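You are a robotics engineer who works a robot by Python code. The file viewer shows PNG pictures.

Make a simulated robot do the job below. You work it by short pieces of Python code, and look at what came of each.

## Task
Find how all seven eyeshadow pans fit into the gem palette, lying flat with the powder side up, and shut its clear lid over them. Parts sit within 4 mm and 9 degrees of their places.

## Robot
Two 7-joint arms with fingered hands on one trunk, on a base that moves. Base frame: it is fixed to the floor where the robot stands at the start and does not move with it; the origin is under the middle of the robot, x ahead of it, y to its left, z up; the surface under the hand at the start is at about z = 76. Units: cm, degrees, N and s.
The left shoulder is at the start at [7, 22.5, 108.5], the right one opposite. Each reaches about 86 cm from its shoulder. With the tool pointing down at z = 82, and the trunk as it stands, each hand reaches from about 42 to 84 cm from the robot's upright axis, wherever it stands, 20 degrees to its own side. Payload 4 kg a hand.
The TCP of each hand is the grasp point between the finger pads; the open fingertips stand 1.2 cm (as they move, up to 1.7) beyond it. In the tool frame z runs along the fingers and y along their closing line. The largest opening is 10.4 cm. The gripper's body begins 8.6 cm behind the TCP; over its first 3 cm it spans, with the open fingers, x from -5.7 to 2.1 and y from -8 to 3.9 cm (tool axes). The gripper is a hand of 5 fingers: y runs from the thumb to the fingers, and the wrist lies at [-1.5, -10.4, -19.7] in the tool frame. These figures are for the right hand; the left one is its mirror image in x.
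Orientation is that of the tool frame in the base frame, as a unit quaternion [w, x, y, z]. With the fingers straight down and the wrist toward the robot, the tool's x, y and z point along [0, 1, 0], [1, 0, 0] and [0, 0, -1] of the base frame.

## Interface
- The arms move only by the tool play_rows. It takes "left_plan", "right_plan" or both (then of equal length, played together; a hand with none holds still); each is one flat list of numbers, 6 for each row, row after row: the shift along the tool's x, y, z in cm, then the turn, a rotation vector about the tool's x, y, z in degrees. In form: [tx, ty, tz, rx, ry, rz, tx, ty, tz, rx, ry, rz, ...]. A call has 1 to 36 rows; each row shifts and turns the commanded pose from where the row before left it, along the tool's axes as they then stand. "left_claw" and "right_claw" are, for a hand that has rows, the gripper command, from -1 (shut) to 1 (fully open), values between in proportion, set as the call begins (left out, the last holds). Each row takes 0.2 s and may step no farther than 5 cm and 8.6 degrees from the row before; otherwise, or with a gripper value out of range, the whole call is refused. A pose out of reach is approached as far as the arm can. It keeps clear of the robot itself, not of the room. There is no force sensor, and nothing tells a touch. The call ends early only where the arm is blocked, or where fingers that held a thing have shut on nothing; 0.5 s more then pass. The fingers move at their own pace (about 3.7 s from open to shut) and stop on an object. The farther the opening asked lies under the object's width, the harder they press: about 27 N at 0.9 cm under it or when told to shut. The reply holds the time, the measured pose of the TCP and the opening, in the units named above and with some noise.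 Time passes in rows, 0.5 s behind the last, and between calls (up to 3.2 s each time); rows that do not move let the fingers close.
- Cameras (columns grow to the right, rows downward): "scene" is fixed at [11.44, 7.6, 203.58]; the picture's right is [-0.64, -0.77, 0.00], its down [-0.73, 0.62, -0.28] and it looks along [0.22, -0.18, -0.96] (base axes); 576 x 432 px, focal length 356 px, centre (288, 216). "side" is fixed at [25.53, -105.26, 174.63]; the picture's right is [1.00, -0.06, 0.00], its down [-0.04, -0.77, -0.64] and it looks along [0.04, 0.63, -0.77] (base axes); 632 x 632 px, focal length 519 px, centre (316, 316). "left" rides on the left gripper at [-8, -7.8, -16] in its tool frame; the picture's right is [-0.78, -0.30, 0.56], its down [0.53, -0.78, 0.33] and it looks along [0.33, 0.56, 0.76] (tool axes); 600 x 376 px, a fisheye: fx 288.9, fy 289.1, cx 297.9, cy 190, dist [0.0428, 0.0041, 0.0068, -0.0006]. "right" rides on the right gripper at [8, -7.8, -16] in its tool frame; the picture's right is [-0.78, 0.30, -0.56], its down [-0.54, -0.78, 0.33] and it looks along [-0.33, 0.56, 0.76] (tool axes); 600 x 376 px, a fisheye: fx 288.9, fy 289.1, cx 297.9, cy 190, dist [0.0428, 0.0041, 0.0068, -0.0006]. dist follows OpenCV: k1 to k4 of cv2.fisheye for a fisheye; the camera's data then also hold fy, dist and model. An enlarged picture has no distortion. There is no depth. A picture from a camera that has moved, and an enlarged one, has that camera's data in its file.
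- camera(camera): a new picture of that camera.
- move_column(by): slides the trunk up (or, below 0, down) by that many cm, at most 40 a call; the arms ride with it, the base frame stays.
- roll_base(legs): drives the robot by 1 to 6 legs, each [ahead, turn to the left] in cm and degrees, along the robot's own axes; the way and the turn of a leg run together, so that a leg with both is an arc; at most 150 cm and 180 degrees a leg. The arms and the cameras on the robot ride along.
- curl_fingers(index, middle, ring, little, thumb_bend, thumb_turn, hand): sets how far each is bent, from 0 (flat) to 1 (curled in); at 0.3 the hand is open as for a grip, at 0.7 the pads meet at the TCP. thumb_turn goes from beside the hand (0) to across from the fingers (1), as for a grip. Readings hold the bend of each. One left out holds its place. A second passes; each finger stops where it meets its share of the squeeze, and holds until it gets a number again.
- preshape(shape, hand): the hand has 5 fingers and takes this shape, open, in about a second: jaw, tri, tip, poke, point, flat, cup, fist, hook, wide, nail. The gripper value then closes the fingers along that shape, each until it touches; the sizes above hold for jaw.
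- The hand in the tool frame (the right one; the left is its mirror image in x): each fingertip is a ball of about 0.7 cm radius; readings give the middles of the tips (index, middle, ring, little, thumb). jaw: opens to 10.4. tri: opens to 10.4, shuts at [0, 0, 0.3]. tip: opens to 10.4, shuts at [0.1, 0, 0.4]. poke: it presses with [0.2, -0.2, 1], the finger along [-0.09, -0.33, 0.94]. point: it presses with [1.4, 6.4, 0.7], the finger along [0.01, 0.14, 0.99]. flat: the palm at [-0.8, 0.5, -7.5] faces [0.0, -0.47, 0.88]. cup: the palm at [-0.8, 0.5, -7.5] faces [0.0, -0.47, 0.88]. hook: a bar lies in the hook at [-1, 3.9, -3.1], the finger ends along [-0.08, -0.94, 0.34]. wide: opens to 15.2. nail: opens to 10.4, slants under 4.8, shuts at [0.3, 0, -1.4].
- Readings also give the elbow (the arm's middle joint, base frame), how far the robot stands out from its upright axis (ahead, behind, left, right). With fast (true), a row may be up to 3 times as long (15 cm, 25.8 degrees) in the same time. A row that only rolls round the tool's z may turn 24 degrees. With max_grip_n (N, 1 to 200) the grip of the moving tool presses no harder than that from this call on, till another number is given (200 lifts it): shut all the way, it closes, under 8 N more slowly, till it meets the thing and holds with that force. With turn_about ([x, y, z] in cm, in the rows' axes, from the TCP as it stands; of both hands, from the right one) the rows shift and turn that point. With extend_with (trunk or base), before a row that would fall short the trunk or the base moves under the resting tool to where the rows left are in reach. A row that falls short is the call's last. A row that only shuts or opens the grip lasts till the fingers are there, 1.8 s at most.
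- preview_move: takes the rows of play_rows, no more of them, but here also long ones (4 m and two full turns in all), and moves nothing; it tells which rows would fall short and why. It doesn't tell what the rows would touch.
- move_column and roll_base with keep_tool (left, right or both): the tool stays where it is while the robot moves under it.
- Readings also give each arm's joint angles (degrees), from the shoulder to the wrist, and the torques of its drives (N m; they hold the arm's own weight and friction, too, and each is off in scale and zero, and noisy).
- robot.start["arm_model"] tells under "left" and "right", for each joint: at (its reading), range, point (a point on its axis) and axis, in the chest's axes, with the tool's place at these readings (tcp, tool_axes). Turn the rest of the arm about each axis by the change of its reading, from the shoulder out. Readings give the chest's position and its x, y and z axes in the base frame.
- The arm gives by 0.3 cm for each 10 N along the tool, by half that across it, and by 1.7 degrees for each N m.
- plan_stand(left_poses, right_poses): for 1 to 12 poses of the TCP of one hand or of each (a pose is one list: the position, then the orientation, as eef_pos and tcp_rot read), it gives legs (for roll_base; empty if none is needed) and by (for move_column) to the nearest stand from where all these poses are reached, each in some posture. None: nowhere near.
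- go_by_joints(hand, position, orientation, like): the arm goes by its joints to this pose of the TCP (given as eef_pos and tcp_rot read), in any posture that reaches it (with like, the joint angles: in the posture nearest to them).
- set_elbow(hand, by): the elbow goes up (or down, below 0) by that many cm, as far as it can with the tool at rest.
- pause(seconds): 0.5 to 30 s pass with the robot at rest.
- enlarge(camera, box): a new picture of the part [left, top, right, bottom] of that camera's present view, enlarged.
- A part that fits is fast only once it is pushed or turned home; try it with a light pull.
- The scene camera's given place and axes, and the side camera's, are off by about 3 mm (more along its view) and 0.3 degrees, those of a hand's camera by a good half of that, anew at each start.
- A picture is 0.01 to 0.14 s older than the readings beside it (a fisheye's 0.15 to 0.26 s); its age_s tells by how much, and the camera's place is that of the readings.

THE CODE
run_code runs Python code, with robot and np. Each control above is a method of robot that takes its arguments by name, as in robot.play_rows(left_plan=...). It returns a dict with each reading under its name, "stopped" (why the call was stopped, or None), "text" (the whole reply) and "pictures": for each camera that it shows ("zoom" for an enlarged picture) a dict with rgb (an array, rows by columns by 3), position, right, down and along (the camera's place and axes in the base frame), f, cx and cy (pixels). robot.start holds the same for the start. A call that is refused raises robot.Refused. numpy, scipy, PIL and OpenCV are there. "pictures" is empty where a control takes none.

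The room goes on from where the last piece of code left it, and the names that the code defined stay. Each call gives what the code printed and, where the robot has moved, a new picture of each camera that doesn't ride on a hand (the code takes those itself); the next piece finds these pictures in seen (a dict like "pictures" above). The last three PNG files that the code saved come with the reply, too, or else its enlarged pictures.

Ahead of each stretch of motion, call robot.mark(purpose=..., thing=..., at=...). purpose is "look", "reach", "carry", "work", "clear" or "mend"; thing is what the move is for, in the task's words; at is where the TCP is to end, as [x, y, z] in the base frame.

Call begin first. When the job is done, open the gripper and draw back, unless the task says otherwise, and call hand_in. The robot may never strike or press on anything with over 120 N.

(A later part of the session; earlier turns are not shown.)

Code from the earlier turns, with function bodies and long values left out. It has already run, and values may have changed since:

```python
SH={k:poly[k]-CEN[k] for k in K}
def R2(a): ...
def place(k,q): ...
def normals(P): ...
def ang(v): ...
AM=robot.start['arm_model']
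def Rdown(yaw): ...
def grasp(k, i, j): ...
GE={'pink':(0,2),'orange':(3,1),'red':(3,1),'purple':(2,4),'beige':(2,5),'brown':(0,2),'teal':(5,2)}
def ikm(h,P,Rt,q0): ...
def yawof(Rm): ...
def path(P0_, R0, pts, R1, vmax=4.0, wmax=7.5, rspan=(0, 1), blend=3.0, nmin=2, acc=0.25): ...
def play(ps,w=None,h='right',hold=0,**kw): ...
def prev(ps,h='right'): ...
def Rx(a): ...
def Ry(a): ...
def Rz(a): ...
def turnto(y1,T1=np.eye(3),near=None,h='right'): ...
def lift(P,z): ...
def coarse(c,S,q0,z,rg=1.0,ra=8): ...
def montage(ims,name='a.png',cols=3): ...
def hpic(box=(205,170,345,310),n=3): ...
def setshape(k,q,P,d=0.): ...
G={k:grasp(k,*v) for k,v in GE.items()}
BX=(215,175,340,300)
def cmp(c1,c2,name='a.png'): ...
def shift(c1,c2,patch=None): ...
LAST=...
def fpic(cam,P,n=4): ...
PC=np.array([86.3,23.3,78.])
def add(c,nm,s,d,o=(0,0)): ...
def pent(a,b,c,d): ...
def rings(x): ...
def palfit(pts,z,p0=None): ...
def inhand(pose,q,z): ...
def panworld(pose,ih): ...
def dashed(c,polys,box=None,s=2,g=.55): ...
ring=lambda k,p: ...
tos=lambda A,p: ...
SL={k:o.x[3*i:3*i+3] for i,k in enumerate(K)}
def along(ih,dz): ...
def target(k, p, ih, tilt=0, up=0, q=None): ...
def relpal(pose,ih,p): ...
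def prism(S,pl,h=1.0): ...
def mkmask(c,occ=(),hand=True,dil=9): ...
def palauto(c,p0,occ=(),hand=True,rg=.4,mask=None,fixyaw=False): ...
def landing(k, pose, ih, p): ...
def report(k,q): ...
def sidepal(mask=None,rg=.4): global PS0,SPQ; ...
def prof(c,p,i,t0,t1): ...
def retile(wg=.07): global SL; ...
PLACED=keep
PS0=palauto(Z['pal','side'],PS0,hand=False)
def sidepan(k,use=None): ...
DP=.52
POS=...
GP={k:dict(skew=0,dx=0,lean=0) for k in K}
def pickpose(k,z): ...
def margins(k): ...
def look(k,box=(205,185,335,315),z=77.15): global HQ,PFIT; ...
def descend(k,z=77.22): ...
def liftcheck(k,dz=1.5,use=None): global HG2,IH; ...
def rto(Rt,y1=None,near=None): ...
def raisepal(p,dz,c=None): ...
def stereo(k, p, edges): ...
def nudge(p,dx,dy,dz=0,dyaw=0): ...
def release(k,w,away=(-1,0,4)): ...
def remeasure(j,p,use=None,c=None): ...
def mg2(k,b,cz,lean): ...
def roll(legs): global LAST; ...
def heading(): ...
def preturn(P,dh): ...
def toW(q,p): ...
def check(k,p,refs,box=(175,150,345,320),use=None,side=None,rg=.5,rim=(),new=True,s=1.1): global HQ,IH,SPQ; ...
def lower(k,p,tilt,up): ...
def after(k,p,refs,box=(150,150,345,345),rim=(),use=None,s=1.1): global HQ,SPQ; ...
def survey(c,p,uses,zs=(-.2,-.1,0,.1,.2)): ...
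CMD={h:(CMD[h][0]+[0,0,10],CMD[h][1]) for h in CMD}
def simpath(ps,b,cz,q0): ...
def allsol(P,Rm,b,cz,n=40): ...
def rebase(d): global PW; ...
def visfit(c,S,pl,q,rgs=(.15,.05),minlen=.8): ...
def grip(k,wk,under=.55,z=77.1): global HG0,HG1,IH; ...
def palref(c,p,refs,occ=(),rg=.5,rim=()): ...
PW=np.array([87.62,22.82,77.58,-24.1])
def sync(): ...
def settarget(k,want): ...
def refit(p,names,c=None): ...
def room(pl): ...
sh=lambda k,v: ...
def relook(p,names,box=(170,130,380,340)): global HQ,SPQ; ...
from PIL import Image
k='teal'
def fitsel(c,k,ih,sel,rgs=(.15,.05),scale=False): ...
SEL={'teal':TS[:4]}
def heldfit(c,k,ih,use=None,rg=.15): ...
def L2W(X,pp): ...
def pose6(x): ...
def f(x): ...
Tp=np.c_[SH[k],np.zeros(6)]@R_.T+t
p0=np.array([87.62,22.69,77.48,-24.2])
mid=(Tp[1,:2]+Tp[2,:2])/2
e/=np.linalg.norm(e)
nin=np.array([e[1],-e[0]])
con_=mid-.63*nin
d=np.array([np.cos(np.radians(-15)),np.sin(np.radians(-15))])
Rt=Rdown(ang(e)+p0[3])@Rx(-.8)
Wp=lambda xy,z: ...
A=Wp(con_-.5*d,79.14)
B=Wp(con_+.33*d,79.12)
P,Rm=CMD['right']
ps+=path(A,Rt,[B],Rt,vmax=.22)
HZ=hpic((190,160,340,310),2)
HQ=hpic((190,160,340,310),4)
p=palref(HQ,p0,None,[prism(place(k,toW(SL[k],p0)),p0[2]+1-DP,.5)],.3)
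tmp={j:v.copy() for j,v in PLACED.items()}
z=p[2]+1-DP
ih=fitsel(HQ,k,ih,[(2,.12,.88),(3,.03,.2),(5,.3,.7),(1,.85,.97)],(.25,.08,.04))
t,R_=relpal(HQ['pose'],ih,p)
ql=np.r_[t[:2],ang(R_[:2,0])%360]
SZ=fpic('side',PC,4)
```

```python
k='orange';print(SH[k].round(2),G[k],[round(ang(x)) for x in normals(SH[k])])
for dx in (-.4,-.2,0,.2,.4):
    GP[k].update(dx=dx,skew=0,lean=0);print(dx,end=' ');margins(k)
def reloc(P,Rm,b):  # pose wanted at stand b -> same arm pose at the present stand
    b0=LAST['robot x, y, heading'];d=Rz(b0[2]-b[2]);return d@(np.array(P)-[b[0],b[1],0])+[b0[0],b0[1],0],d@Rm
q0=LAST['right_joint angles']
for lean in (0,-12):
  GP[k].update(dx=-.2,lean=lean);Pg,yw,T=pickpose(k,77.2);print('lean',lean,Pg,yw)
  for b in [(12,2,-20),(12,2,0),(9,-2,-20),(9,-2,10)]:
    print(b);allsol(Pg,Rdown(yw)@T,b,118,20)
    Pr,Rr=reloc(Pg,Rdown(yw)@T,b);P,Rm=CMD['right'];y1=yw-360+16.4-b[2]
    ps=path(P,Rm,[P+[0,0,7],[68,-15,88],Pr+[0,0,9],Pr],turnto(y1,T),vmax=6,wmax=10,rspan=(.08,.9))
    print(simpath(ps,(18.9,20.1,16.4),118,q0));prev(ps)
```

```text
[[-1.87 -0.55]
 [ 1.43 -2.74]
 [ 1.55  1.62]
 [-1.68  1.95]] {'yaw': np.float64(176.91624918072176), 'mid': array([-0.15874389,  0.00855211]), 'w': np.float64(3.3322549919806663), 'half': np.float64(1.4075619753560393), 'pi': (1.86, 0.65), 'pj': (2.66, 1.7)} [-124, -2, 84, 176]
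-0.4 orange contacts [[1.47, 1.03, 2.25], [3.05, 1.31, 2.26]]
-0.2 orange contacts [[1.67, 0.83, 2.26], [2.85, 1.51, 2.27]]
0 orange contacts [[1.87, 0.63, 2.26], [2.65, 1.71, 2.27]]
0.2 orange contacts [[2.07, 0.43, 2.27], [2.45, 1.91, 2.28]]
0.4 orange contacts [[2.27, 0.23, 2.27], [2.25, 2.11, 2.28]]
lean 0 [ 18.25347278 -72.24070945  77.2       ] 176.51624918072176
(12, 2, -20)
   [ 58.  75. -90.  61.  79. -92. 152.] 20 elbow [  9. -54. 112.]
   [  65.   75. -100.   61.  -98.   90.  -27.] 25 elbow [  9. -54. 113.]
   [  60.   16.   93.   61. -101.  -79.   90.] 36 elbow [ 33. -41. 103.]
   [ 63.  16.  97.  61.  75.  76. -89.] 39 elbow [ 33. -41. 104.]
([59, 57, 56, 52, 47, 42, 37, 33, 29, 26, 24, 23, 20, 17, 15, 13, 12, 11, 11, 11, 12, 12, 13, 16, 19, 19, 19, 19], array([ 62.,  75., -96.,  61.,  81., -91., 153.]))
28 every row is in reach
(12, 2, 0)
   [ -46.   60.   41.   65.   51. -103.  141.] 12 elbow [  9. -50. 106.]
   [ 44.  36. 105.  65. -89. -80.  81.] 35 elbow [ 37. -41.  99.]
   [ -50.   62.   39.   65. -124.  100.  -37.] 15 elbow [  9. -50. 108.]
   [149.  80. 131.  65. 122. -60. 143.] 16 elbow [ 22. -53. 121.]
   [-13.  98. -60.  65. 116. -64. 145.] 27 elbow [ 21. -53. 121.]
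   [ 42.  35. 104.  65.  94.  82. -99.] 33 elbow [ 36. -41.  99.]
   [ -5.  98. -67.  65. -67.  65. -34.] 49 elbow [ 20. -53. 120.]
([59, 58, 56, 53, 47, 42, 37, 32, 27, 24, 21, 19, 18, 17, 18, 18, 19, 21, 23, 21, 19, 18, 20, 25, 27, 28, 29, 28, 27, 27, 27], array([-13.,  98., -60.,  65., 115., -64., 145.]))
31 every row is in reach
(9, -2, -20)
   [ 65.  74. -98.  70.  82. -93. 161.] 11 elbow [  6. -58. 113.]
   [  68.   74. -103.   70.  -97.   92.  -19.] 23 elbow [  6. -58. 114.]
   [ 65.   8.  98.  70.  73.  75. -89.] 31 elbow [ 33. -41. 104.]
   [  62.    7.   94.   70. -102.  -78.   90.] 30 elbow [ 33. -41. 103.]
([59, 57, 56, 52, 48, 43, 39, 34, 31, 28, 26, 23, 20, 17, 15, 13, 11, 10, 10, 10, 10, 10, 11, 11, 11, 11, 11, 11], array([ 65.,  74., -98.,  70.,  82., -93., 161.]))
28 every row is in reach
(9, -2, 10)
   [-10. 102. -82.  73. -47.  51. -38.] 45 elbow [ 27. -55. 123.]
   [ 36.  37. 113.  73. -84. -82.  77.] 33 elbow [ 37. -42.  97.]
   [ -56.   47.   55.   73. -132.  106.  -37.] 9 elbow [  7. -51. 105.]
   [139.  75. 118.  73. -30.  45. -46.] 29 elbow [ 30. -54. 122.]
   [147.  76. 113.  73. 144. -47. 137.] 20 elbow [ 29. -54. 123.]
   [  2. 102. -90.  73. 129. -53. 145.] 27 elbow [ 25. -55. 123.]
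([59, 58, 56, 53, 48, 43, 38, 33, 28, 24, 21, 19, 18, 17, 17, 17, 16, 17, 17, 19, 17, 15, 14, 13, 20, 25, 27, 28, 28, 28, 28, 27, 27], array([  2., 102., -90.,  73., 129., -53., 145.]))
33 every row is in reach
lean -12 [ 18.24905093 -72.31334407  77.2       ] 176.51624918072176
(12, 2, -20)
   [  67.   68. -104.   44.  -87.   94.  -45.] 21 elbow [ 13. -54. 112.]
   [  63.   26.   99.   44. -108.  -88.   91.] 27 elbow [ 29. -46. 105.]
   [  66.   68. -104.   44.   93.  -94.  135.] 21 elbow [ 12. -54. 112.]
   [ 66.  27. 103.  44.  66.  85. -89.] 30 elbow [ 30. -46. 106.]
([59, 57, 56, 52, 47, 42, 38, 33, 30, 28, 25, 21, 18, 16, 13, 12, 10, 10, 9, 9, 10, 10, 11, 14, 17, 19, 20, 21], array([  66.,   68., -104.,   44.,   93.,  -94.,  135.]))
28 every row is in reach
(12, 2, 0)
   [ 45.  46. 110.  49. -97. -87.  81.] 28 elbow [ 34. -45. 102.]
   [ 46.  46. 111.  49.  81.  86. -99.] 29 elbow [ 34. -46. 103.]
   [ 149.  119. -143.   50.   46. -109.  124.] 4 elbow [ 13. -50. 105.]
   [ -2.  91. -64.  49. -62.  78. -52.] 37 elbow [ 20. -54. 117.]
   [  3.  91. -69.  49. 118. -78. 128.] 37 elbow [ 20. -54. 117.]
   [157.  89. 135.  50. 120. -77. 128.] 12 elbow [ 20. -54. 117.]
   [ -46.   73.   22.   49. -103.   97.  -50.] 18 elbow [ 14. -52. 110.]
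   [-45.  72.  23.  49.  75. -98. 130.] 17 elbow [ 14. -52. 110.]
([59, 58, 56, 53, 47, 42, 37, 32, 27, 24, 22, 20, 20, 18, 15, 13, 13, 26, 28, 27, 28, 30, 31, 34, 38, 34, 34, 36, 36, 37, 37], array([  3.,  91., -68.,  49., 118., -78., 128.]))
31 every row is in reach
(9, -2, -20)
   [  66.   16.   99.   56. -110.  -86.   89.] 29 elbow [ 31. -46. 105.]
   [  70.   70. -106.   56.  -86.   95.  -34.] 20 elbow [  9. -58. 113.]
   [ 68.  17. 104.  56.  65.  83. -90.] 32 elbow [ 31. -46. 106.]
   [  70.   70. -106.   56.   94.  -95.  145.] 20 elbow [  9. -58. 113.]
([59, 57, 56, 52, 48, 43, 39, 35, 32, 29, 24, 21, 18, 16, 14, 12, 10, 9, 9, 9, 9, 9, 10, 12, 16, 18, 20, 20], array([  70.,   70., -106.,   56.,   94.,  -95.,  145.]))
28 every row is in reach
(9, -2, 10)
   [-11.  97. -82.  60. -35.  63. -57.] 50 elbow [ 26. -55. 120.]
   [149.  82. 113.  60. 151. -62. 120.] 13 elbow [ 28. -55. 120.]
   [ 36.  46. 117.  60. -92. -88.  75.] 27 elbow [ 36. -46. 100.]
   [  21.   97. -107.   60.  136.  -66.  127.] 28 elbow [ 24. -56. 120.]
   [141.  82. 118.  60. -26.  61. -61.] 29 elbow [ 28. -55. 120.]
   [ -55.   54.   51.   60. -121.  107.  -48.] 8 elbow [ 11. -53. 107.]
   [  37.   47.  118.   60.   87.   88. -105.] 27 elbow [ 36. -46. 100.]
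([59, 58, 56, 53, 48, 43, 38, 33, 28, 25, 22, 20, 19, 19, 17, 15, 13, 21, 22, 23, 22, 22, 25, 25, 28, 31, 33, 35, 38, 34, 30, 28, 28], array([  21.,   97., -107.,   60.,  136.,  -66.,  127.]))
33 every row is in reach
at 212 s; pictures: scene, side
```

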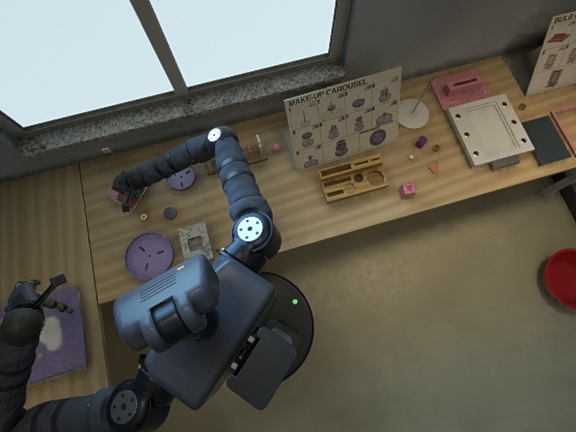

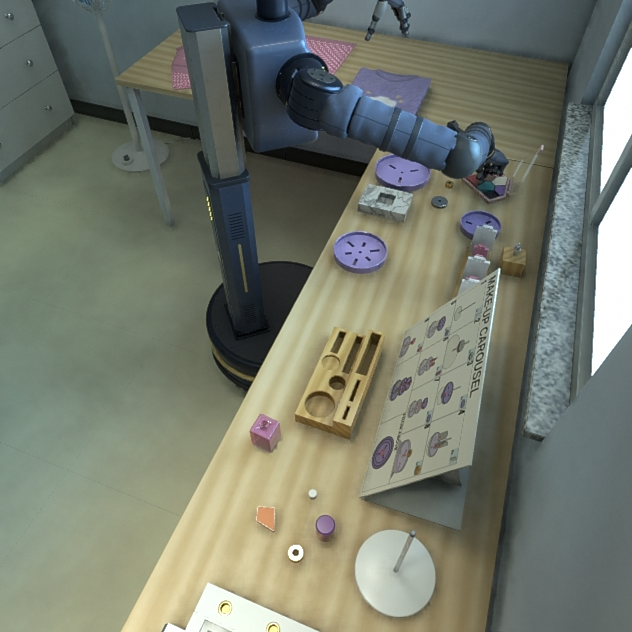

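```python
for r_,dr in ((45,-45),(50,-45),(52,-35),(52,-55)):
    row=[];q=np.array(q0,float)
    for yr in (0,-30,-60,-90,-120,-150):
        q,m=ikm('right',np.r_[R2(dr)@[r_,0],87-118],Rdown(yr)@Rx(-.8)@Ry(-12),q);row.append((yr,round(m),q.round().astype(int).tolist()))
    print(r_,dr);[print('   ',x) for x in row]
retile();report(k,SL[k])
for lean in (0,-8,-12,-16):
    GP[k].update(dx=-.25,lean=lean);Pg,yw,T=pickpose(k,77.3);ih=inhand((Pg,Rdown(yw)@T),POS[k],77.15)
    Pt,Rt=target(k,p,ih,-6,.5)
    X=np.array([[x,y,z] for x in(-5.8,2.4) for y,z in ((4.1,-5.5),(4.1,-9),(2.5,-3.8))])@Rt.T+Pt;X=(X-p[:3])@Rz(p[3])
    nl=np.array([-np.sin(np.radians(73)),0,np.cos(np.radians(73))])
    print(lean,Pt.round(1),round(yawof(Rt)),((X-[4.85,0,.55])@nl-.3).round(1))
```

```text
45 -45
    (0, -4, [37, 90, -71, 144, 25, -63, 69])
    (-30, -3, [77, 69, -109, 144, 33, -101, 107])
    (-60, 2, [95, 58, -126, 142, 54, -107, 144])
    (-90, 7, [99, 54, -126, 132, 77, -105, 165])
    (-120, -2, [116, 46, -147, 119, 104, -86, 172])
    (-150, -5, [114, 52, -147, 106, 121, -87, 172])
50 -45
    (0, 0, [16, 94, -51, 144, 20, -61, 73])
    (-30, 1, [63, 80, -92, 143, 27, -93, 96])
    (-60, 8, [92, 66, -120, 136, 50, -104, 130])
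    (-90, 11, [99, 59, -125, 125, 73, -104, 154])
    (-120, 1, [101, 57, -126, 114, 92, -102, 171])
    (-150, -3, [114, 51, -147, 100, 118, -89, 172])
52 -35
    (0, 8, [55, 73, -79, 136, 27, -76, 67])
    (-30, 13, [84, 60, -109, 131, 38, -95, 103])
    (-60, 15, [97, 48, -122, 122, 61, -100, 134])
    (-90, 15, [100, 42, -125, 110, 82, -100, 153])
    (-120, 3, [102, 40, -128, 99, 102, -98, 169])
    (-150, -2, [110, 34, -147, 87, 130, -87, 172])
52 -55
    (0, 1, [30, 114, -78, 143, 6, -39, 82])
    (-30, -1, [26, 103, -65, 144, 23, -70, 96])
    (-60, 2, [48, 89, -78, 142, 36, -100, 115])
    (-90, 6, [88, 81, -114, 132, 59, -109, 141])
    (-120, 7, [96, 77, -119, 122, 79, -108, 162])
    (-150, -2, [119, 73, -147, 108, 102, -98, 172])
gap 0.128 std 0.02
orange off target [0. 0.] 0.0 ['teal', 'wall0', 'wall1', 'purple'] [[0.15, 0.1], [0.06, 0.09], [0.08, 0.06], [0.1, 0.16]]
0 [85.3 17.6 78.8] 22 [0.  1.3 0.4 5.8 7.  6.1]
-8 [85.3 17.7 78.8] 22 [0.9 2.5 1.1 6.2 7.8 6.4]
-12 [85.3 17.7 78.8] 22 [1.4 3.1 1.5 6.3 8.1 6.5]
-16 [85.3 17.7 78.8] 22 [1.8 3.7 1.9 6.5 8.4 6.5]
at 212 s; pictures: none, as the robot has not moved
```

```python
k='orange';GP[k].update(dx=-.25,lean=-12);wk=margins(k);Pg,yw,T=pickpose(k,80.3)
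P,Rm=CMD['right'];V=np.array([81.8,18.,83.4])
robot.mark(purpose='clear',thing='teal eyeshadow pan',at=[float(x) for x in V])
play(path(P,Rm,[P+[0,0,2.5],V],turnto(22,Rx(-.8)),vmax=1.8,blend=2,rspan=(.2,1)),w=wk+1.2)
sync();HQ=hpic((175,120,345,290),4);p=palref(HQ,PW,None,(),.5)
tmp={j:v.copy() for j,v in PLACED.items()};refit(p,list(PLACED));print(room(PLACED))
dashed(HQ,[lift(place(j,toW(PLACED[j],p)),p[2]+1-DP) for j in PLACED]+[ring('it',p)],None,1.6).save('a.png')
```

```text
orange contacts [[1.62, 0.88, 2.26], [2.9, 1.46, 2.26]]
t 213.5 stop None pos [81.95 17.9  83.44] err [ 0.15 -0.1   0.04] yaw 22.0 roterr [0.56 0.16 0.02] w 4.5
  tips [-0.05, 3.0, 0.37] [-0.02, -3.01, 0.3] q [76.8, 47.1, -98.5, 98.3, 42.7, -51.6, 65.2] tau [15.2, 0.12, 6.51, 0.74, -0.56, 0.26, -0.09] elbow [60.47, -14.72, 112.0] base [18.91, 20.09, 16.4] chest [18.81, 20.15, 117.9]
sync [ 0.15 -0.1   0.04] [-0.06 -0.22  0.03]
pal [ 87.66  22.49  77.58 -24.47] shift [ 0.03 -0.31 -0.37] score 2.13 1094
pal [ 87.66  22.49  77.58 -24.47] shift [ 0.   -0.   -0.01] score 2.13 1122
pink [-0.01 -0.02  0.04] [(0, -0.0), (1, -0.02), (2, -0.01), (3, -0.02)]
beige [ 0.06  0.06 -1.2 ] [(0, 0.02), (1, 0.02), (2, 0.03), (3, 0.02), (4, 0.01), (5, 0.02)]
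purple [ 0.08 -0.   -0.8 ] [(2, 0.02), (3, 0.0), (4, 0.02)]
brown [ 0.04  0.02 -0.21] [(0, 0.01), (1, -0.0), (2, 0.0), (3, 0.01), (4, -0.0)]
red [ 0.05 -0.01  0.08] [(0, 0.02), (1, -0.01), (2, 0.01), (3, -0.01)]
teal [ 0.03 -0.03 -1.05] [(0, 0.0), (1, 0.02), (2, 0.02), (3, 0.0), (4, 0.02), (5, 0.01)]
0.068
at 214 s; pictures: scene, side, a.png
```

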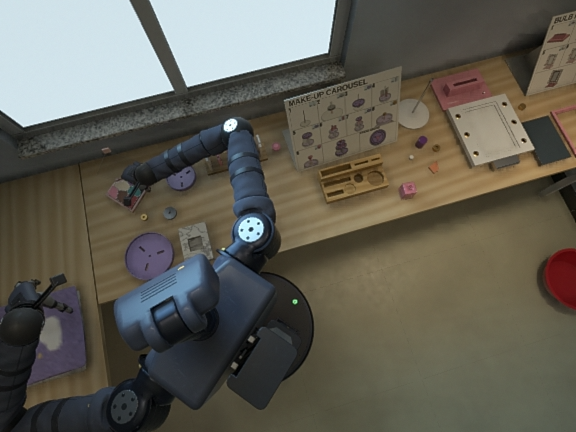

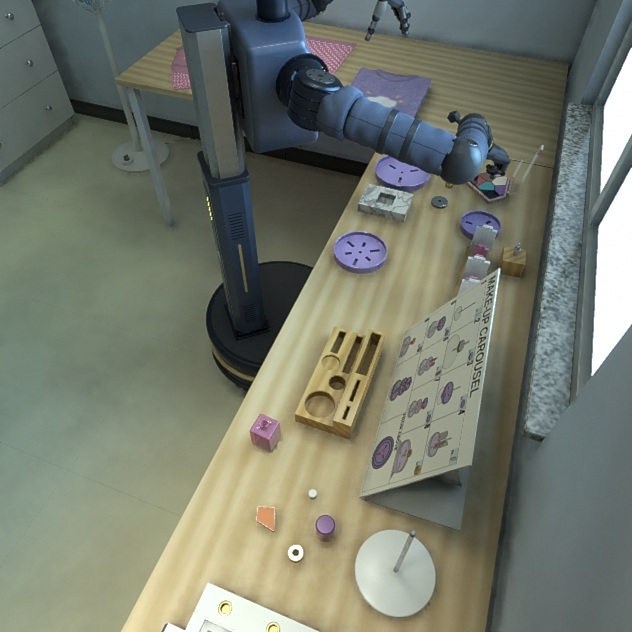

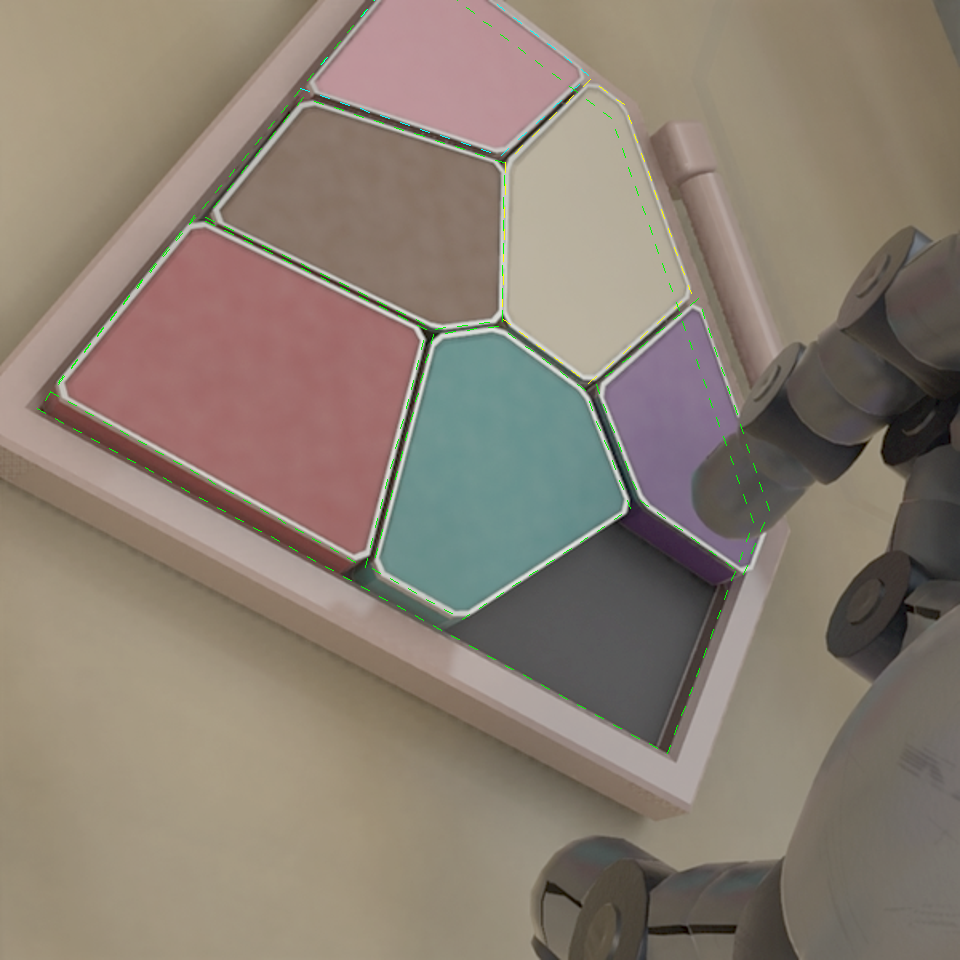

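```python
HOLE=hpic((240,195,330,285),4);HOLEp=p.copy();HOLEQ=HQ
p[2]=77.66;p=palref(HQ,p,None,(),.2);refit(p,list(PLACED));HOLEp=p.copy();print(room(PLACED))
b0=LAST['robot x, y, heading'];M=np.r_[b0[:2]+R2(b0[2]-32)@[52,0],89.5]
robot.mark(purpose='reach',thing='orange eyeshadow pan',at=[float(Pg[0]),float(Pg[1]),77.2])
P,Rm=CMD['right'];ps=path(P,Rm,[P+[-4,-4,4.5],M],turnto(b0[2]-38,T),vmax=3.5,wmax=7,rspan=(.15,1))
if prev(ps):
    play(ps);roll([[0,66-b0[2]],[-22,0],[0,-86]])
Image.fromarray(HOLE['rgb']).save('a.png')
```

```text
pal [ 87.63  22.48  77.66 -24.49] shift [-0.03 -0.01 -0.02] score 2.08 1168
pal [ 87.63  22.48  77.66 -24.49] shift [-0.  0. -0.] score 2.08 1159
pink [-0.03 -0.02 -0.  ] [(0, -0.01), (1, -0.03), (2, -0.02), (3, -0.03)]
beige [-0.03 -0.01  0.12] [(0, 0.02), (1, 0.01), (2, 0.02), (3, 0.01), (4, 0.01), (5, 0.01)]
purple [-0.03 -0.    0.25] [(2, 0.01), (3, 0.0), (4, 0.01)]
brown [-0.02 -0.02  0.12] [(0, 0.0), (1, -0.01), (2, -0.0), (3, 0.0), (4, -0.01)]
red [-0.01 -0.01 -0.06] [(0, 0.01), (1, -0.02), (2, 0.0), (3, -0.02)]
teal [-0.02 -0.    0.01] [(0, -0.0), (1, 0.01), (2, 0.01), (3, -0.0), (4, 0.02), (5, 0.0)]
0.07
10 every row is in reach
t 215.9 stop None pos [69.02  6.15 89.39] err [ 0.03  0.04 -0.11] yaw -21.3 roterr [0.45 0.11 0.28] w 4.5
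  tips [-0.05, 3.0, 0.37] [-0.02, -3.01, 0.3] q [78.0, 54.4, -95.2, 127.7, 43.7, -106.0, 106.0] tau [11.87, 0.31, 4.9, 1.19, -0.72, -0.54, -0.02] elbow [58.7, -18.18, 113.71] base [18.91, 20.09, 16.4] chest [18.68, 20.04, 118.06]
t 223.4 stop None pos [ 41.57 -41.57  89.44] err [-0.09 -0.06 -0.06] yaw -58.5 roterr [ 0.35 -0.35 -0.06] w 4.5
  tips [-0.05, 3.0, 0.37] [-0.02, -3.01, 0.3] q [78.9, 54.3, -96.2, 127.5, 44.2, -105.8, 106.7] tau [11.92, 0.12, 5.23, 1.11, -0.72, -0.5, -0.01] elbow [18.74, -54.79, 113.69] base [9.64, -0.29, -20.6] chest [9.71, -0.22, 117.95]
at 223 s; pictures: scene, side, a.png
```

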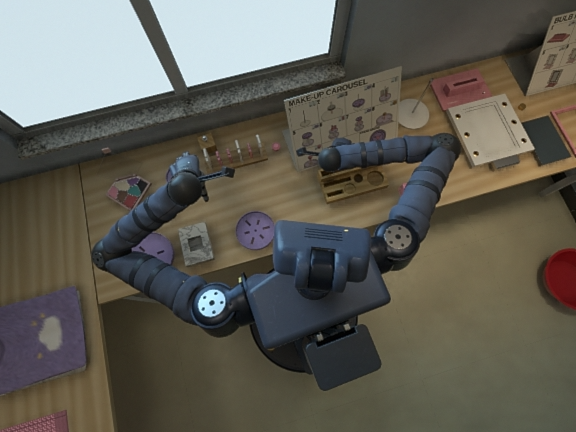

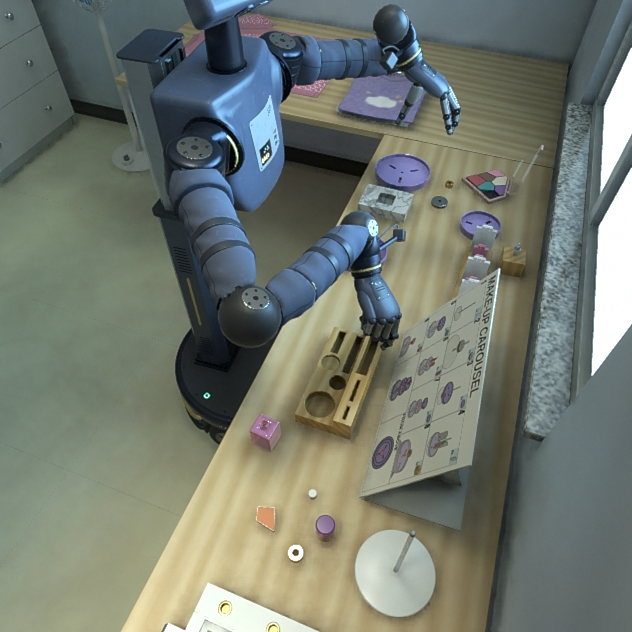

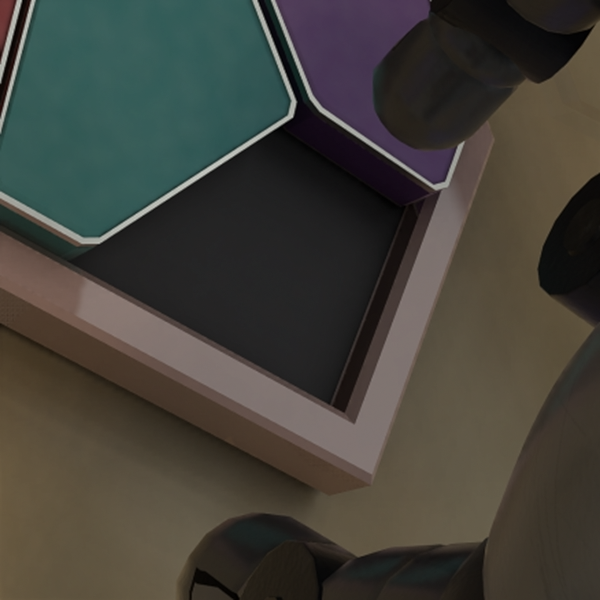

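```python
LID1=fpic('side',[90,21,84],4);LID2=fpic('scene',[90,21,83],4)
Pg,yw,T=pickpose(k,80.3);P,Rm=CMD['right']
ps=path(P,Rm,[[29,-60,89],Pg+[.5,.5,4.5],Pg],turnto(yw-360,T),vmax=3.2,wmax=7.5,rspan=(.0,.93))
b0=LAST['robot x, y, heading'];print(simpath(ps,b0,118,LAST['right_joint angles']))
if prev(ps):
    play(ps);sync();look(k,box=(215,175,345,305))
```

```text
([17, 17, 17, 16, 15, 15, 14, 13, 12, 11, 10, 10, 9, 9, 9, 10, 10, 11, 12, 13, 14, 16, 16, 17], array([  76.,   71., -109.,   55.,   93.,  -98.,  143.]))
24 every row is in reach
t 228.5 stop None pos [ 18.12 -72.18  79.83] err [-0.13  0.08 -0.47] yaw 176.4 roterr [ 0.63 -0.44 -0.15] w 4.5
  tips [-0.05, 3.0, 0.37] [-0.02, -3.01, 0.3] q [62.6, 71.7, -89.1, 54.5, 85.4, -102.0, 141.6] tau [9.54, 7.05, 3.42, -0.54, -0.39, -0.71, 0.03] elbow [7.97, -56.52, 112.39] base [9.64, -0.29, -20.5] chest [9.71, -0.2, 117.95]
sync [-0.13  0.08 -0.47] [-0.32 -0.15 -0.44]
orange [ 18.58 -73.    -0.32] res 0.026 q [2.4 2.  1.8 1.7] area 11.19 [3.96 4.31 3.23 2.46] [118.7  58.1  94.3  89. ]
model 11.41 [3.96 4.36 3.25 2.51] [119.1  58.1  94.3  88.6]
at 229 s; pictures: scene, side, a.png
```

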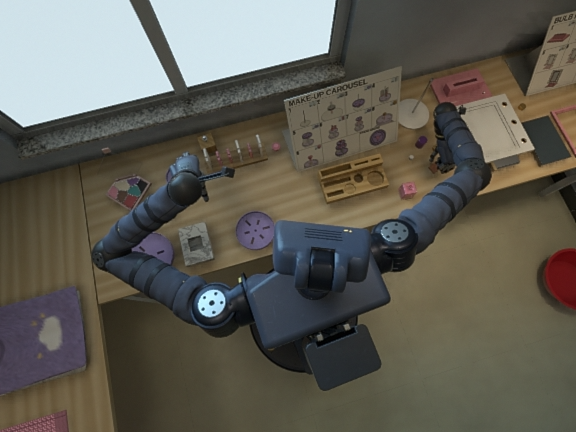

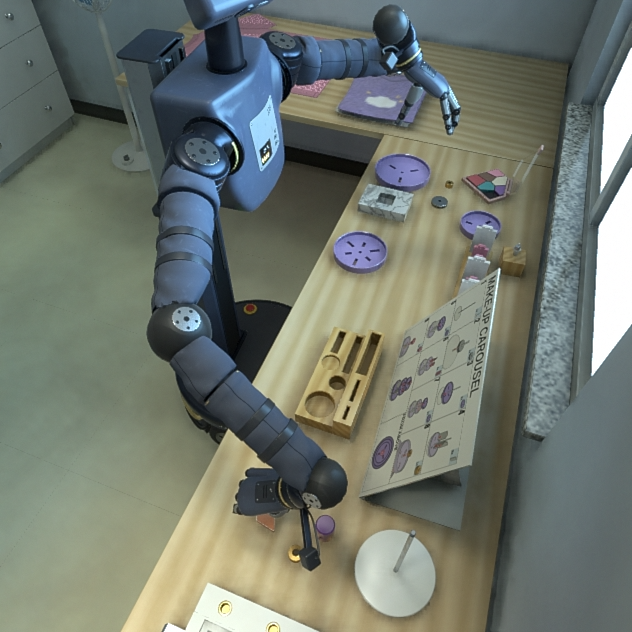

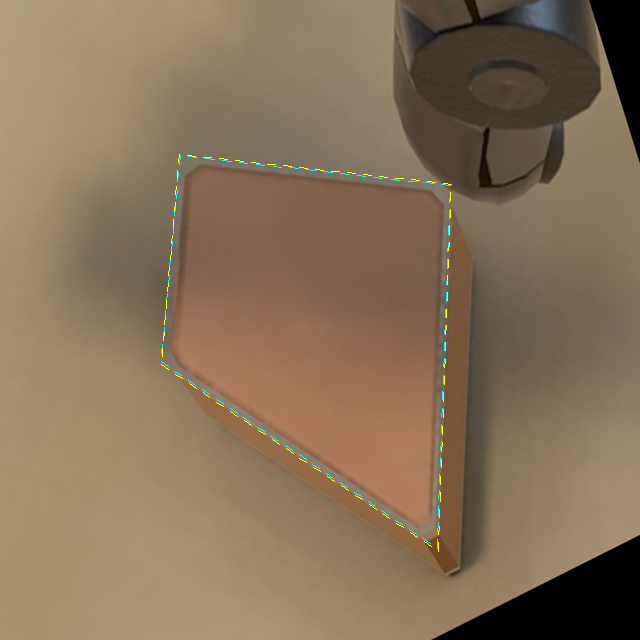

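```python
setshape(k,POS[k],PFIT,.012);G[k]=grasp(k,*GE[k]);GP[k]['dx']=-.25;wk=margins(k)
descend(k,77.22)
HG0=hpic(BX,2);q=coarse(HG0,SH[k],POS[k],77.1,.5,1);print(q-POS[k])
SZ=fpic('side',[18.5,-72.5,78],2)
montage([dashed(HG0,[lift(place(k,q),77.1)],None,1.1),dashed(SZ,[],(170,170,460,460),660/290)],cols=2)
```

```text
orange contacts [[1.61, 0.87, 2.26], [2.88, 1.46, 2.27]]
t 230.4 stop None pos [ 18.46 -72.78  77.34] err [0.03 0.03 0.12] yaw 176.4 roterr [ 0.63 -0.44  0.08] w 4.5
  tips [-0.05, 3.0, 0.37] [-0.02, -3.01, 0.3] q [59.9, 67.5, -89.0, 47.6, 85.7, -99.2, 139.1] tau [9.55, 7.1, 2.95, -1.02, -0.4, -0.72, -0.04] elbow [9.98, -55.91, 111.09] base [9.64, -0.29, -20.5] chest [9.72, -0.2, 117.95]
[-0.02  0.04  0.  ]
at 230 s; pictures: scene, side, a.png
```

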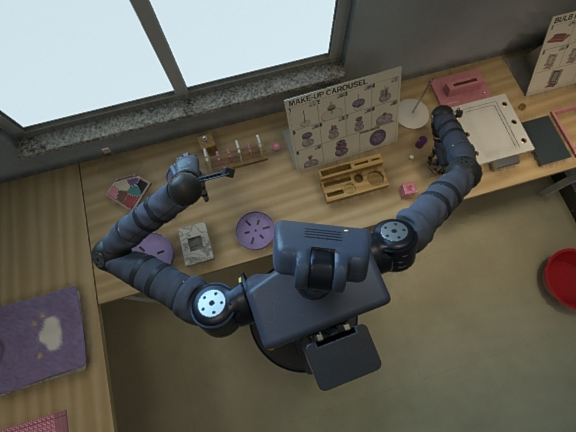

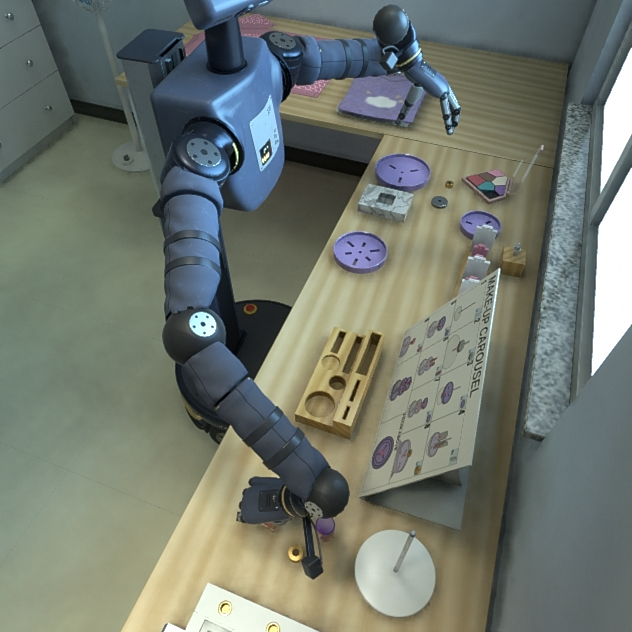

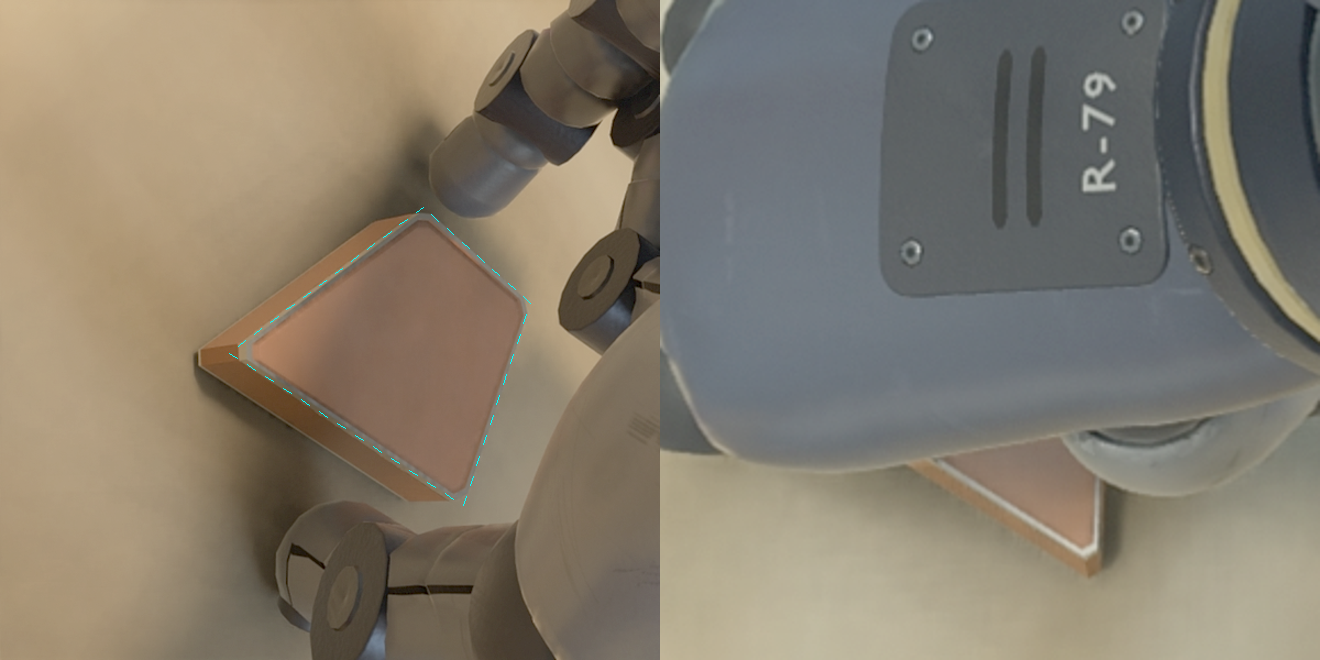

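```python
HZ=hpic((245,195,335,285),4);OS=[(0,.08,.9),(1,.1,.92),(2,.08,.92),(3,.1,.9)]
for z in (77.15,76.95,76.75):
    q=coarse(HZ,SH[k],POS[k],z,.5,1);ih=inhand(HZ['pose'],q,z);fitsel(HZ,k,ih,OS,scale=True);ih=fitsel(HZ,k,ih,OS)
    print(z,[((np.array(t)-ih[0])@ih[1]).round(2) for t in (LAST['right_fingertips'][0],LAST['right_fingertips'][4])])
print(SH[k].round(2))
P,Rm=CMD['right'];cir=[]
for t in (LAST['right_fingertips'][0],LAST['right_fingertips'][4]):
    c_=P+Rm@t;cir.append(np.array([c_+.7*(np.cos(a)*HZ['right']+np.sin(a)*HZ['down']) for a in np.linspace(0,6.28,16,endpoint=False)]))
dashed(HZ,cir,None,1.4).save('a.png')
```

```text
[-0.007  0.016 -0.495 -0.009] [(0, [0.01, -0.02], np.float32(2.4)), (1, [-0.01, 0.02], np.float32(1.8)), (2, [-0.0, -0.01], np.float32(2.0)), (3, [0.01, 0.0], np.float32(2.0))]
[-0.001  0.01  -0.496  0.   ] [(0, [-0.01, -0.03], np.float32(2.4)), (1, [-0.03, 0.0], np.float32(1.8)), (2, [-0.01, -0.02], np.float32(2.0)), (3, [-0.0, -0.01], np.float32(2.0))]
77.15 [array([-3.15,  0.45, -0.24]), array([ 2.85,  0.11, -0.26])]
[ 0.01   0.005 -0.48   0.005] [(0, [0.01, -0.02], np.float32(2.4)), (1, [-0.01, 0.02], np.float32(1.8)), (2, [-0.0, -0.01], np.float32(2.0)), (3, [0.01, 0.0], np.float32(2.0))]
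[ 0.008  0.006 -0.473  0.   ] [(0, [0.02, -0.01], np.float32(2.4)), (1, [-0.0, 0.03], np.float32(1.8)), (2, [0.01, 0.0], np.float32(2.0)), (3, [0.01, 0.01], np.float32(2.0))]
76.95 [array([-3.03,  0.28, -0.04]), array([ 2.97, -0.07, -0.06])]
[-0.034  0.05   0.549  0.02 ] [(0, [0.0, -0.02], np.float32(2.4)), (1, [-0.01, 0.02], np.float32(1.8)), (2, [-0.0, -0.0], np.float32(2.0)), (3, [0.01, 0.01], np.float32(2.0))]
[-0.047  0.064  0.552  0.   ] [(0, [0.04, 0.02], np.float32(2.4)), (1, [0.02, 0.06], np.float32(1.8)), (2, [0.02, 0.02], np.float32(2.0)), (3, [0.03, 0.03], np.float32(2.0))]
76.75 [array([-2.92,  0.1 ,  0.16]), array([ 3.08, -0.25,  0.14])]
[[-1.89 -0.52]
 [ 1.43 -2.73]
 [ 1.56  1.6 ]
 [-1.67  1.94]]
at 230 s; pictures: a.png
```

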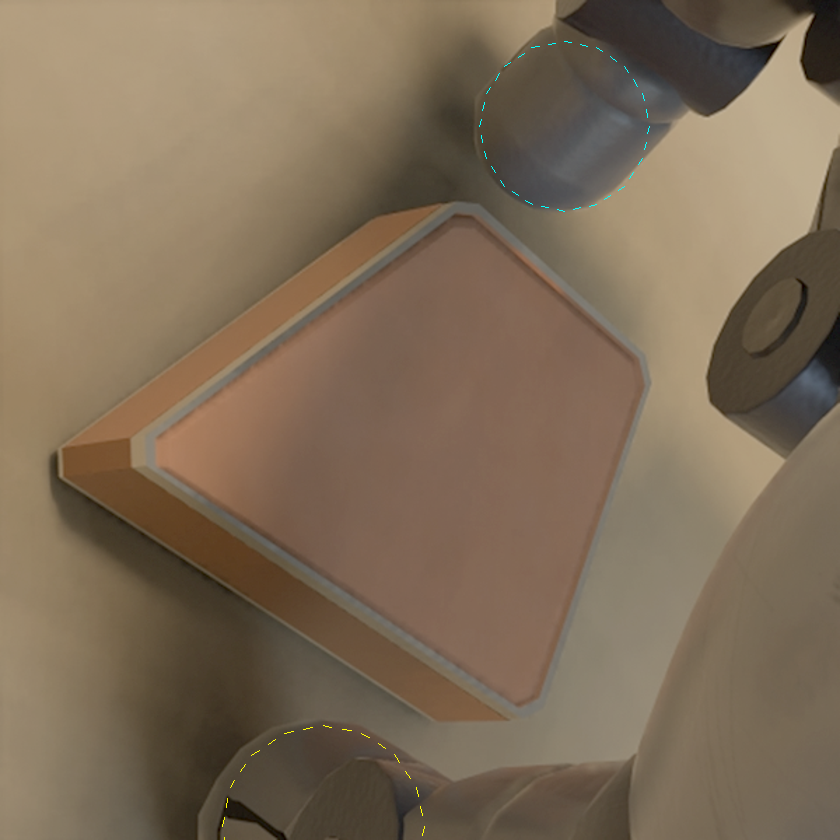

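```python
SEL['orange']=[(0,.08,.9),(1,.05,.4),(2,.08,.92),(3,.08,.4)]
P,Rm=CMD['right'];play([(P-[0,0,.07],Rm)],w=wk-.55,hold=3,max_grip_n=4);print(LAST['right_bend'])
HG1=hpic(BX,3);z=76.99;q=coarse(HG1,SH[k],POS[k],z,.6,3);IH=inhand(HG1['pose'],q,z);fitsel(HG1,k,IH,SEL[k],scale=True);IH=heldfit(HG1,k,IH)
retile();report(k,SL[k])
robot.mark(purpose='carry',thing='orange eyeshadow pan',at=[float(x) for x in target(k,PW,IH,-6,.5)[0]])
liftcheck(k);fitsel(HG2,k,IH,SEL[k],scale=True)
print([((np.array(t)-IH[0])@IH[1]).round(2) for t in (LAST['right_fingertips'][0],LAST['right_fingertips'][4])])
montage([dashed(HG1,[lift(SH[k],panworld(HG1['pose'],IH))],None,1.1),dashed(HG2,[lift(SH[k],panworld(HG2['pose'],IH))],None,1.1)],cols=2)
```

```text
t 232.0 stop None pos [ 18.49 -72.78  77.31] err [0.06 0.03 0.16] yaw 176.5 roterr [ 0.63 -0.46  0.24] w 3.12
  tips [-0.08, 2.24, 0.39] [-0.04, -2.31, 0.34] q [59.9, 67.5, -89.0, 47.5, 85.7, -99.2, 139.0] tau [10.14, 7.97, 3.04, -1.12, -0.44, -0.72, 0.01] elbow [9.84, -55.57, 110.49] base [9.64, -0.29, -20.5] chest [9.72, -0.2, 117.95]
[0.58, 0.98, 0.99, 1.0, 0.59, 1.0]
[-0.02   0.013  0.117 -0.005] [(0, [-0.0, -0.0], np.float32(2.2)), (1, [0.0, -0.0], np.float32(1.8)), (2, [0.0, -0.0], np.float32(1.8)), (3, [0.0, 0.0], np.float32(1.8))]
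[-0.015  0.009  0.006  0.   ] [(0, [-0.01, -0.01], np.float32(2.2)), (1, [0.0, -0.02], np.float32(1.8)), (2, [-0.01, -0.01], np.float32(1.8)), (3, [-0.0, -0.0], np.float32(1.8))]
gap 0.13 std 0.019
orange off target [0. 0.] 0.0 ['teal', 'wall0', 'wall1', 'purple'] [[0.11, 0.12], [0.07, 0.08], [0.08, 0.04], [0.12, 0.17]]
t 233.2 stop None pos [ 18.61 -72.82  78.87] err [ 0.18 -0.01  0.22] yaw 176.1 roterr [ 0.39 -0.32 -0.23] w 3.12
  tips [-0.08, 2.24, 0.39] [-0.04, -2.31, 0.34] q [61.2, 69.0, -88.4, 49.5, 85.2, -101.0, 139.7] tau [9.44, 6.67, 3.39, -0.94, -0.33, -0.85, 0.02] elbow [9.13, -56.12, 111.78] base [9.64, -0.29, -20.5] chest [9.71, -0.2, 117.95]
[-0.    -0.014 -0.444  0.   ] [(0, [-0.01, -0.02], np.float32(2.3)), (1, [-0.01, -0.01], np.float32(1.9)), (2, [-0.01, -0.01], np.float32(2.1)), (3, [-0.0, -0.0], np.float32(2.1))]
[-0.001  0.     0.271 -0.006] [(0, [-0.0, 0.0], np.float32(2.3)), (1, [0.01, -0.01], np.float32(1.9)), (2, [-0.01, 0.01], np.float32(2.1)), (3, [0.0, 0.0], np.float32(2.1))]
[array([-2.43,  0.26, -0.17]), array([ 2.11, -0.02, -0.2 ])]
at 233 s; pictures: scene, side, a.png
```

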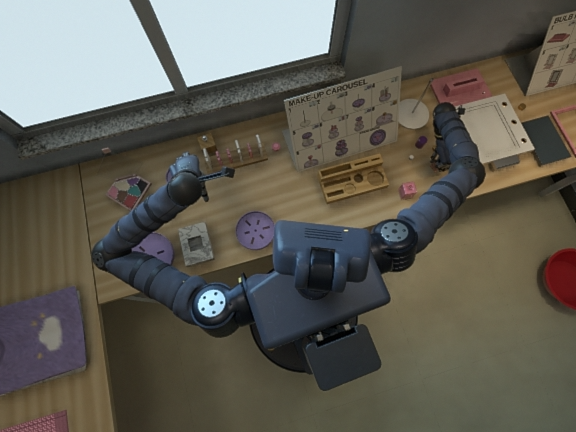

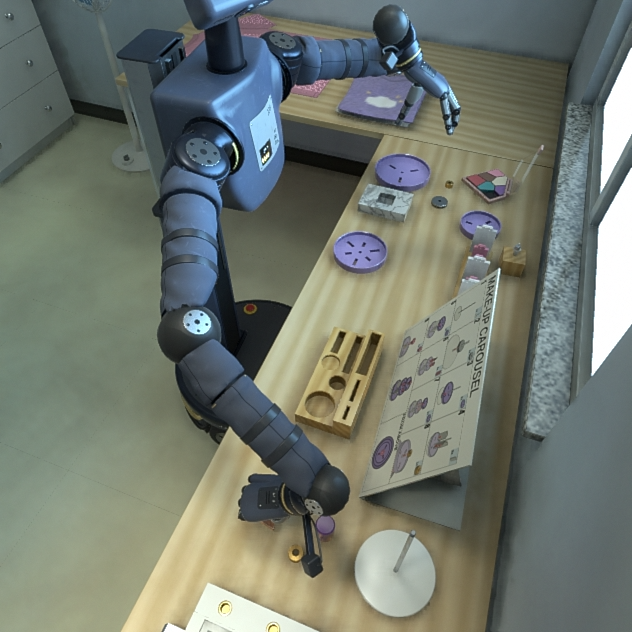

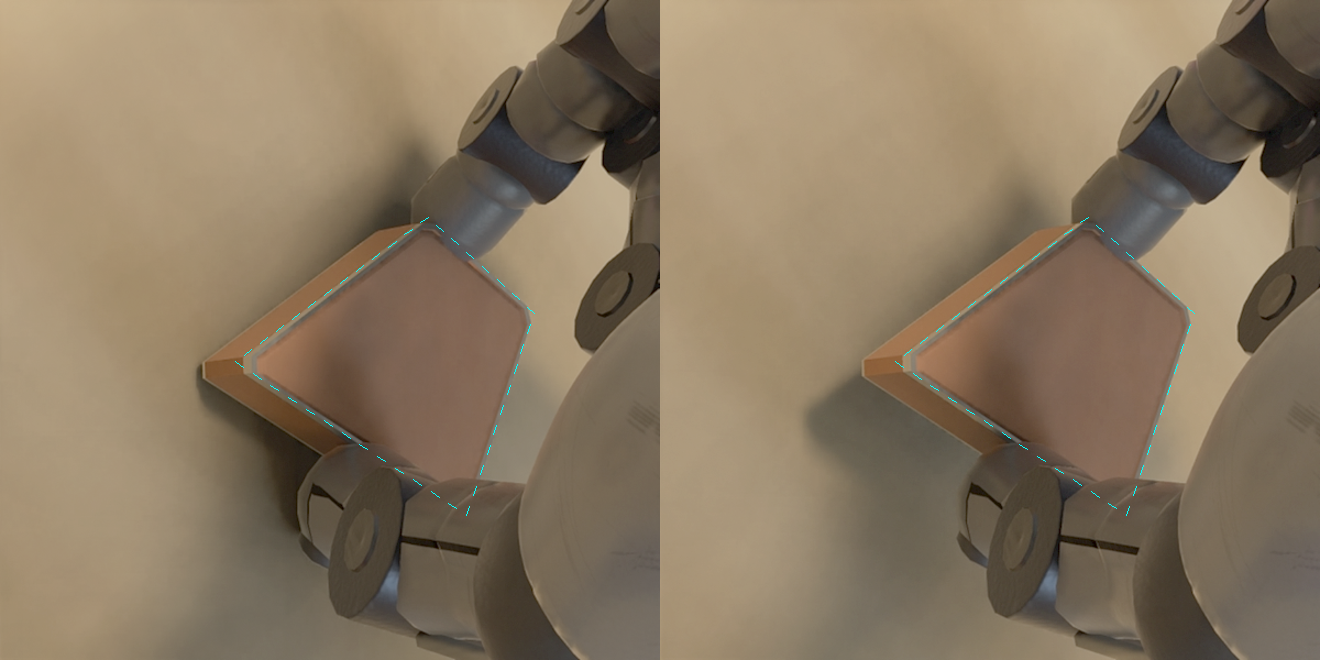

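```python
b0=LAST['robot x, y, heading'];M=np.r_[b0[:2]+R2(b0[2]-27)@[50,0],86.3];P,Rm=CMD['right']
ps=path(P,Rm,[P+[.5,.5,4.5],[28,-60,86.3],M],turnto(b0[2]-30,T,near=-184),vmax=2.0,wmax=5.5,rspan=(.06,1))
assert prev(ps)
def still():
    global IH
    c=hpic(BX,1);old=IH;IH=heldfit(c,k,IH)
    if np.linalg.norm(IH[0]-old[0])>.15 or LAST['right_grip_width']<2.9: dashed(c,[lift(SH[k],panworld(c['pose'],IH))],None,1.3).save('a.png');raise RuntimeError('moved')
play(ps,max_grip_n=4);still()
roll([[0,56]]);sync()
Pt,Rt=target(k,PW,IH,-6,2.4);P,Rm=CMD['right'];print(Pt)
ps=path(P,Rm,[Pt+[-3,-1.2,1.8],Pt],rto(Rt),vmax=2.0,wmax=5,rspan=(0,.85),blend=2.5)
assert prev(ps)
play(ps,max_grip_n=4);sync();p=check(k,PW,None,(165,130,355,320),side=[],rg=.7)
```

```text
35 every row is in reach
t 240.4 stop None pos [ 43.54 -37.43  86.6 ] err [ 0.12 -0.28  0.3 ] yaw -50.7 roterr [ 0.27 -0.16 -0.19] w 3.11
  tips [-0.08, 2.24, 0.39] [-0.04, -2.31, 0.34] q [77.6, 47.0, -100.5, 126.1, 40.0, -103.5, 107.3] tau [13.42, 0.19, 5.32, 1.54, -0.71, -0.39, -0.01] elbow [22.41, -53.31, 112.47] base [9.64, -0.29, -20.5] chest [9.72, -0.2, 117.9]
[ 0.026 -0.014  0.589  0.   ] [(0, [-0.01, 0.01], np.float32(2.5)), (1, [-0.0, 0.03], np.float32(2.6)), (2, [-0.02, 0.01], np.float32(1.7)), (3, [0.02, 0.01], np.float32(1.9))]
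t 243.4 stop None pos [59.4   6.96 86.71] err [0.13 0.11 0.41] yaw 5.0 roterr [ 0.26  0.19 -0.28] w 3.11
  tips [-0.08, 2.24, 0.39] [-0.04, -2.31, 0.34] q [77.5, 46.8, -100.4, 125.9, 40.1, -103.5, 107.4] tau [12.66, 0.97, 5.02, 1.85, -0.75, -0.4, -0.01] elbow [60.69, -19.32, 112.6] base [9.76, -0.27, 35.6] chest [9.76, -0.2, 117.9]
sync [0.13 0.11 0.41] [0.12 0.1  0.45]
[85.29107332 17.99000041 80.80124634]
20 every row is in reach
t 247.8 stop None pos [85.43 18.01 80.65] err [ 0.14  0.02 -0.15] yaw 21.5 roterr [ 0.32  0.27 -0.47] w 3.2
  tips [-0.08, 2.24, 0.39] [0.02, -2.16, 0.15] q [76.0, 31.0, -101.0, 62.8, 37.8, -54.3, 69.3] tau [18.82, 0.93, 5.03, 0.26, -0.92, 0.14, 0.02] elbow [60.63, -10.54, 110.39] base [9.76, -0.27, 35.6] chest [9.73, -0.17, 117.91]
sync [ 0.14  0.02 -0.15] [ 0.06  0.04 -0.  ]
[-0.03  -0.015 -1.122  0.   ] [(0, [-0.01, -0.01], np.float32(2.7)), (1, [0.0, 0.01], np.float32(2.4)), (2, [-0.02, 0.01], np.float32(3.3)), (3, [0.01, 0.01], np.float32(3.3))]
pal [ 87.63  22.86  77.58 -23.34] shift [ 0.03 -0.03  0.76] score 2.05 561
pal [ 87.63  22.86  77.58 -23.34] shift [ 0. -0. -0.] score 2.06 557
orange off target [0.03 0.07] -1.9 ['teal', 'wall0', 'wall1', 'purple'] [[0.1, -0.02], [0.23, 0.1], [0.15, 0.0], [0.11, 0.07]]
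heights [2.66 2.31 2.31 2.65]
at 248 s; pictures: scene, side, a.png
```

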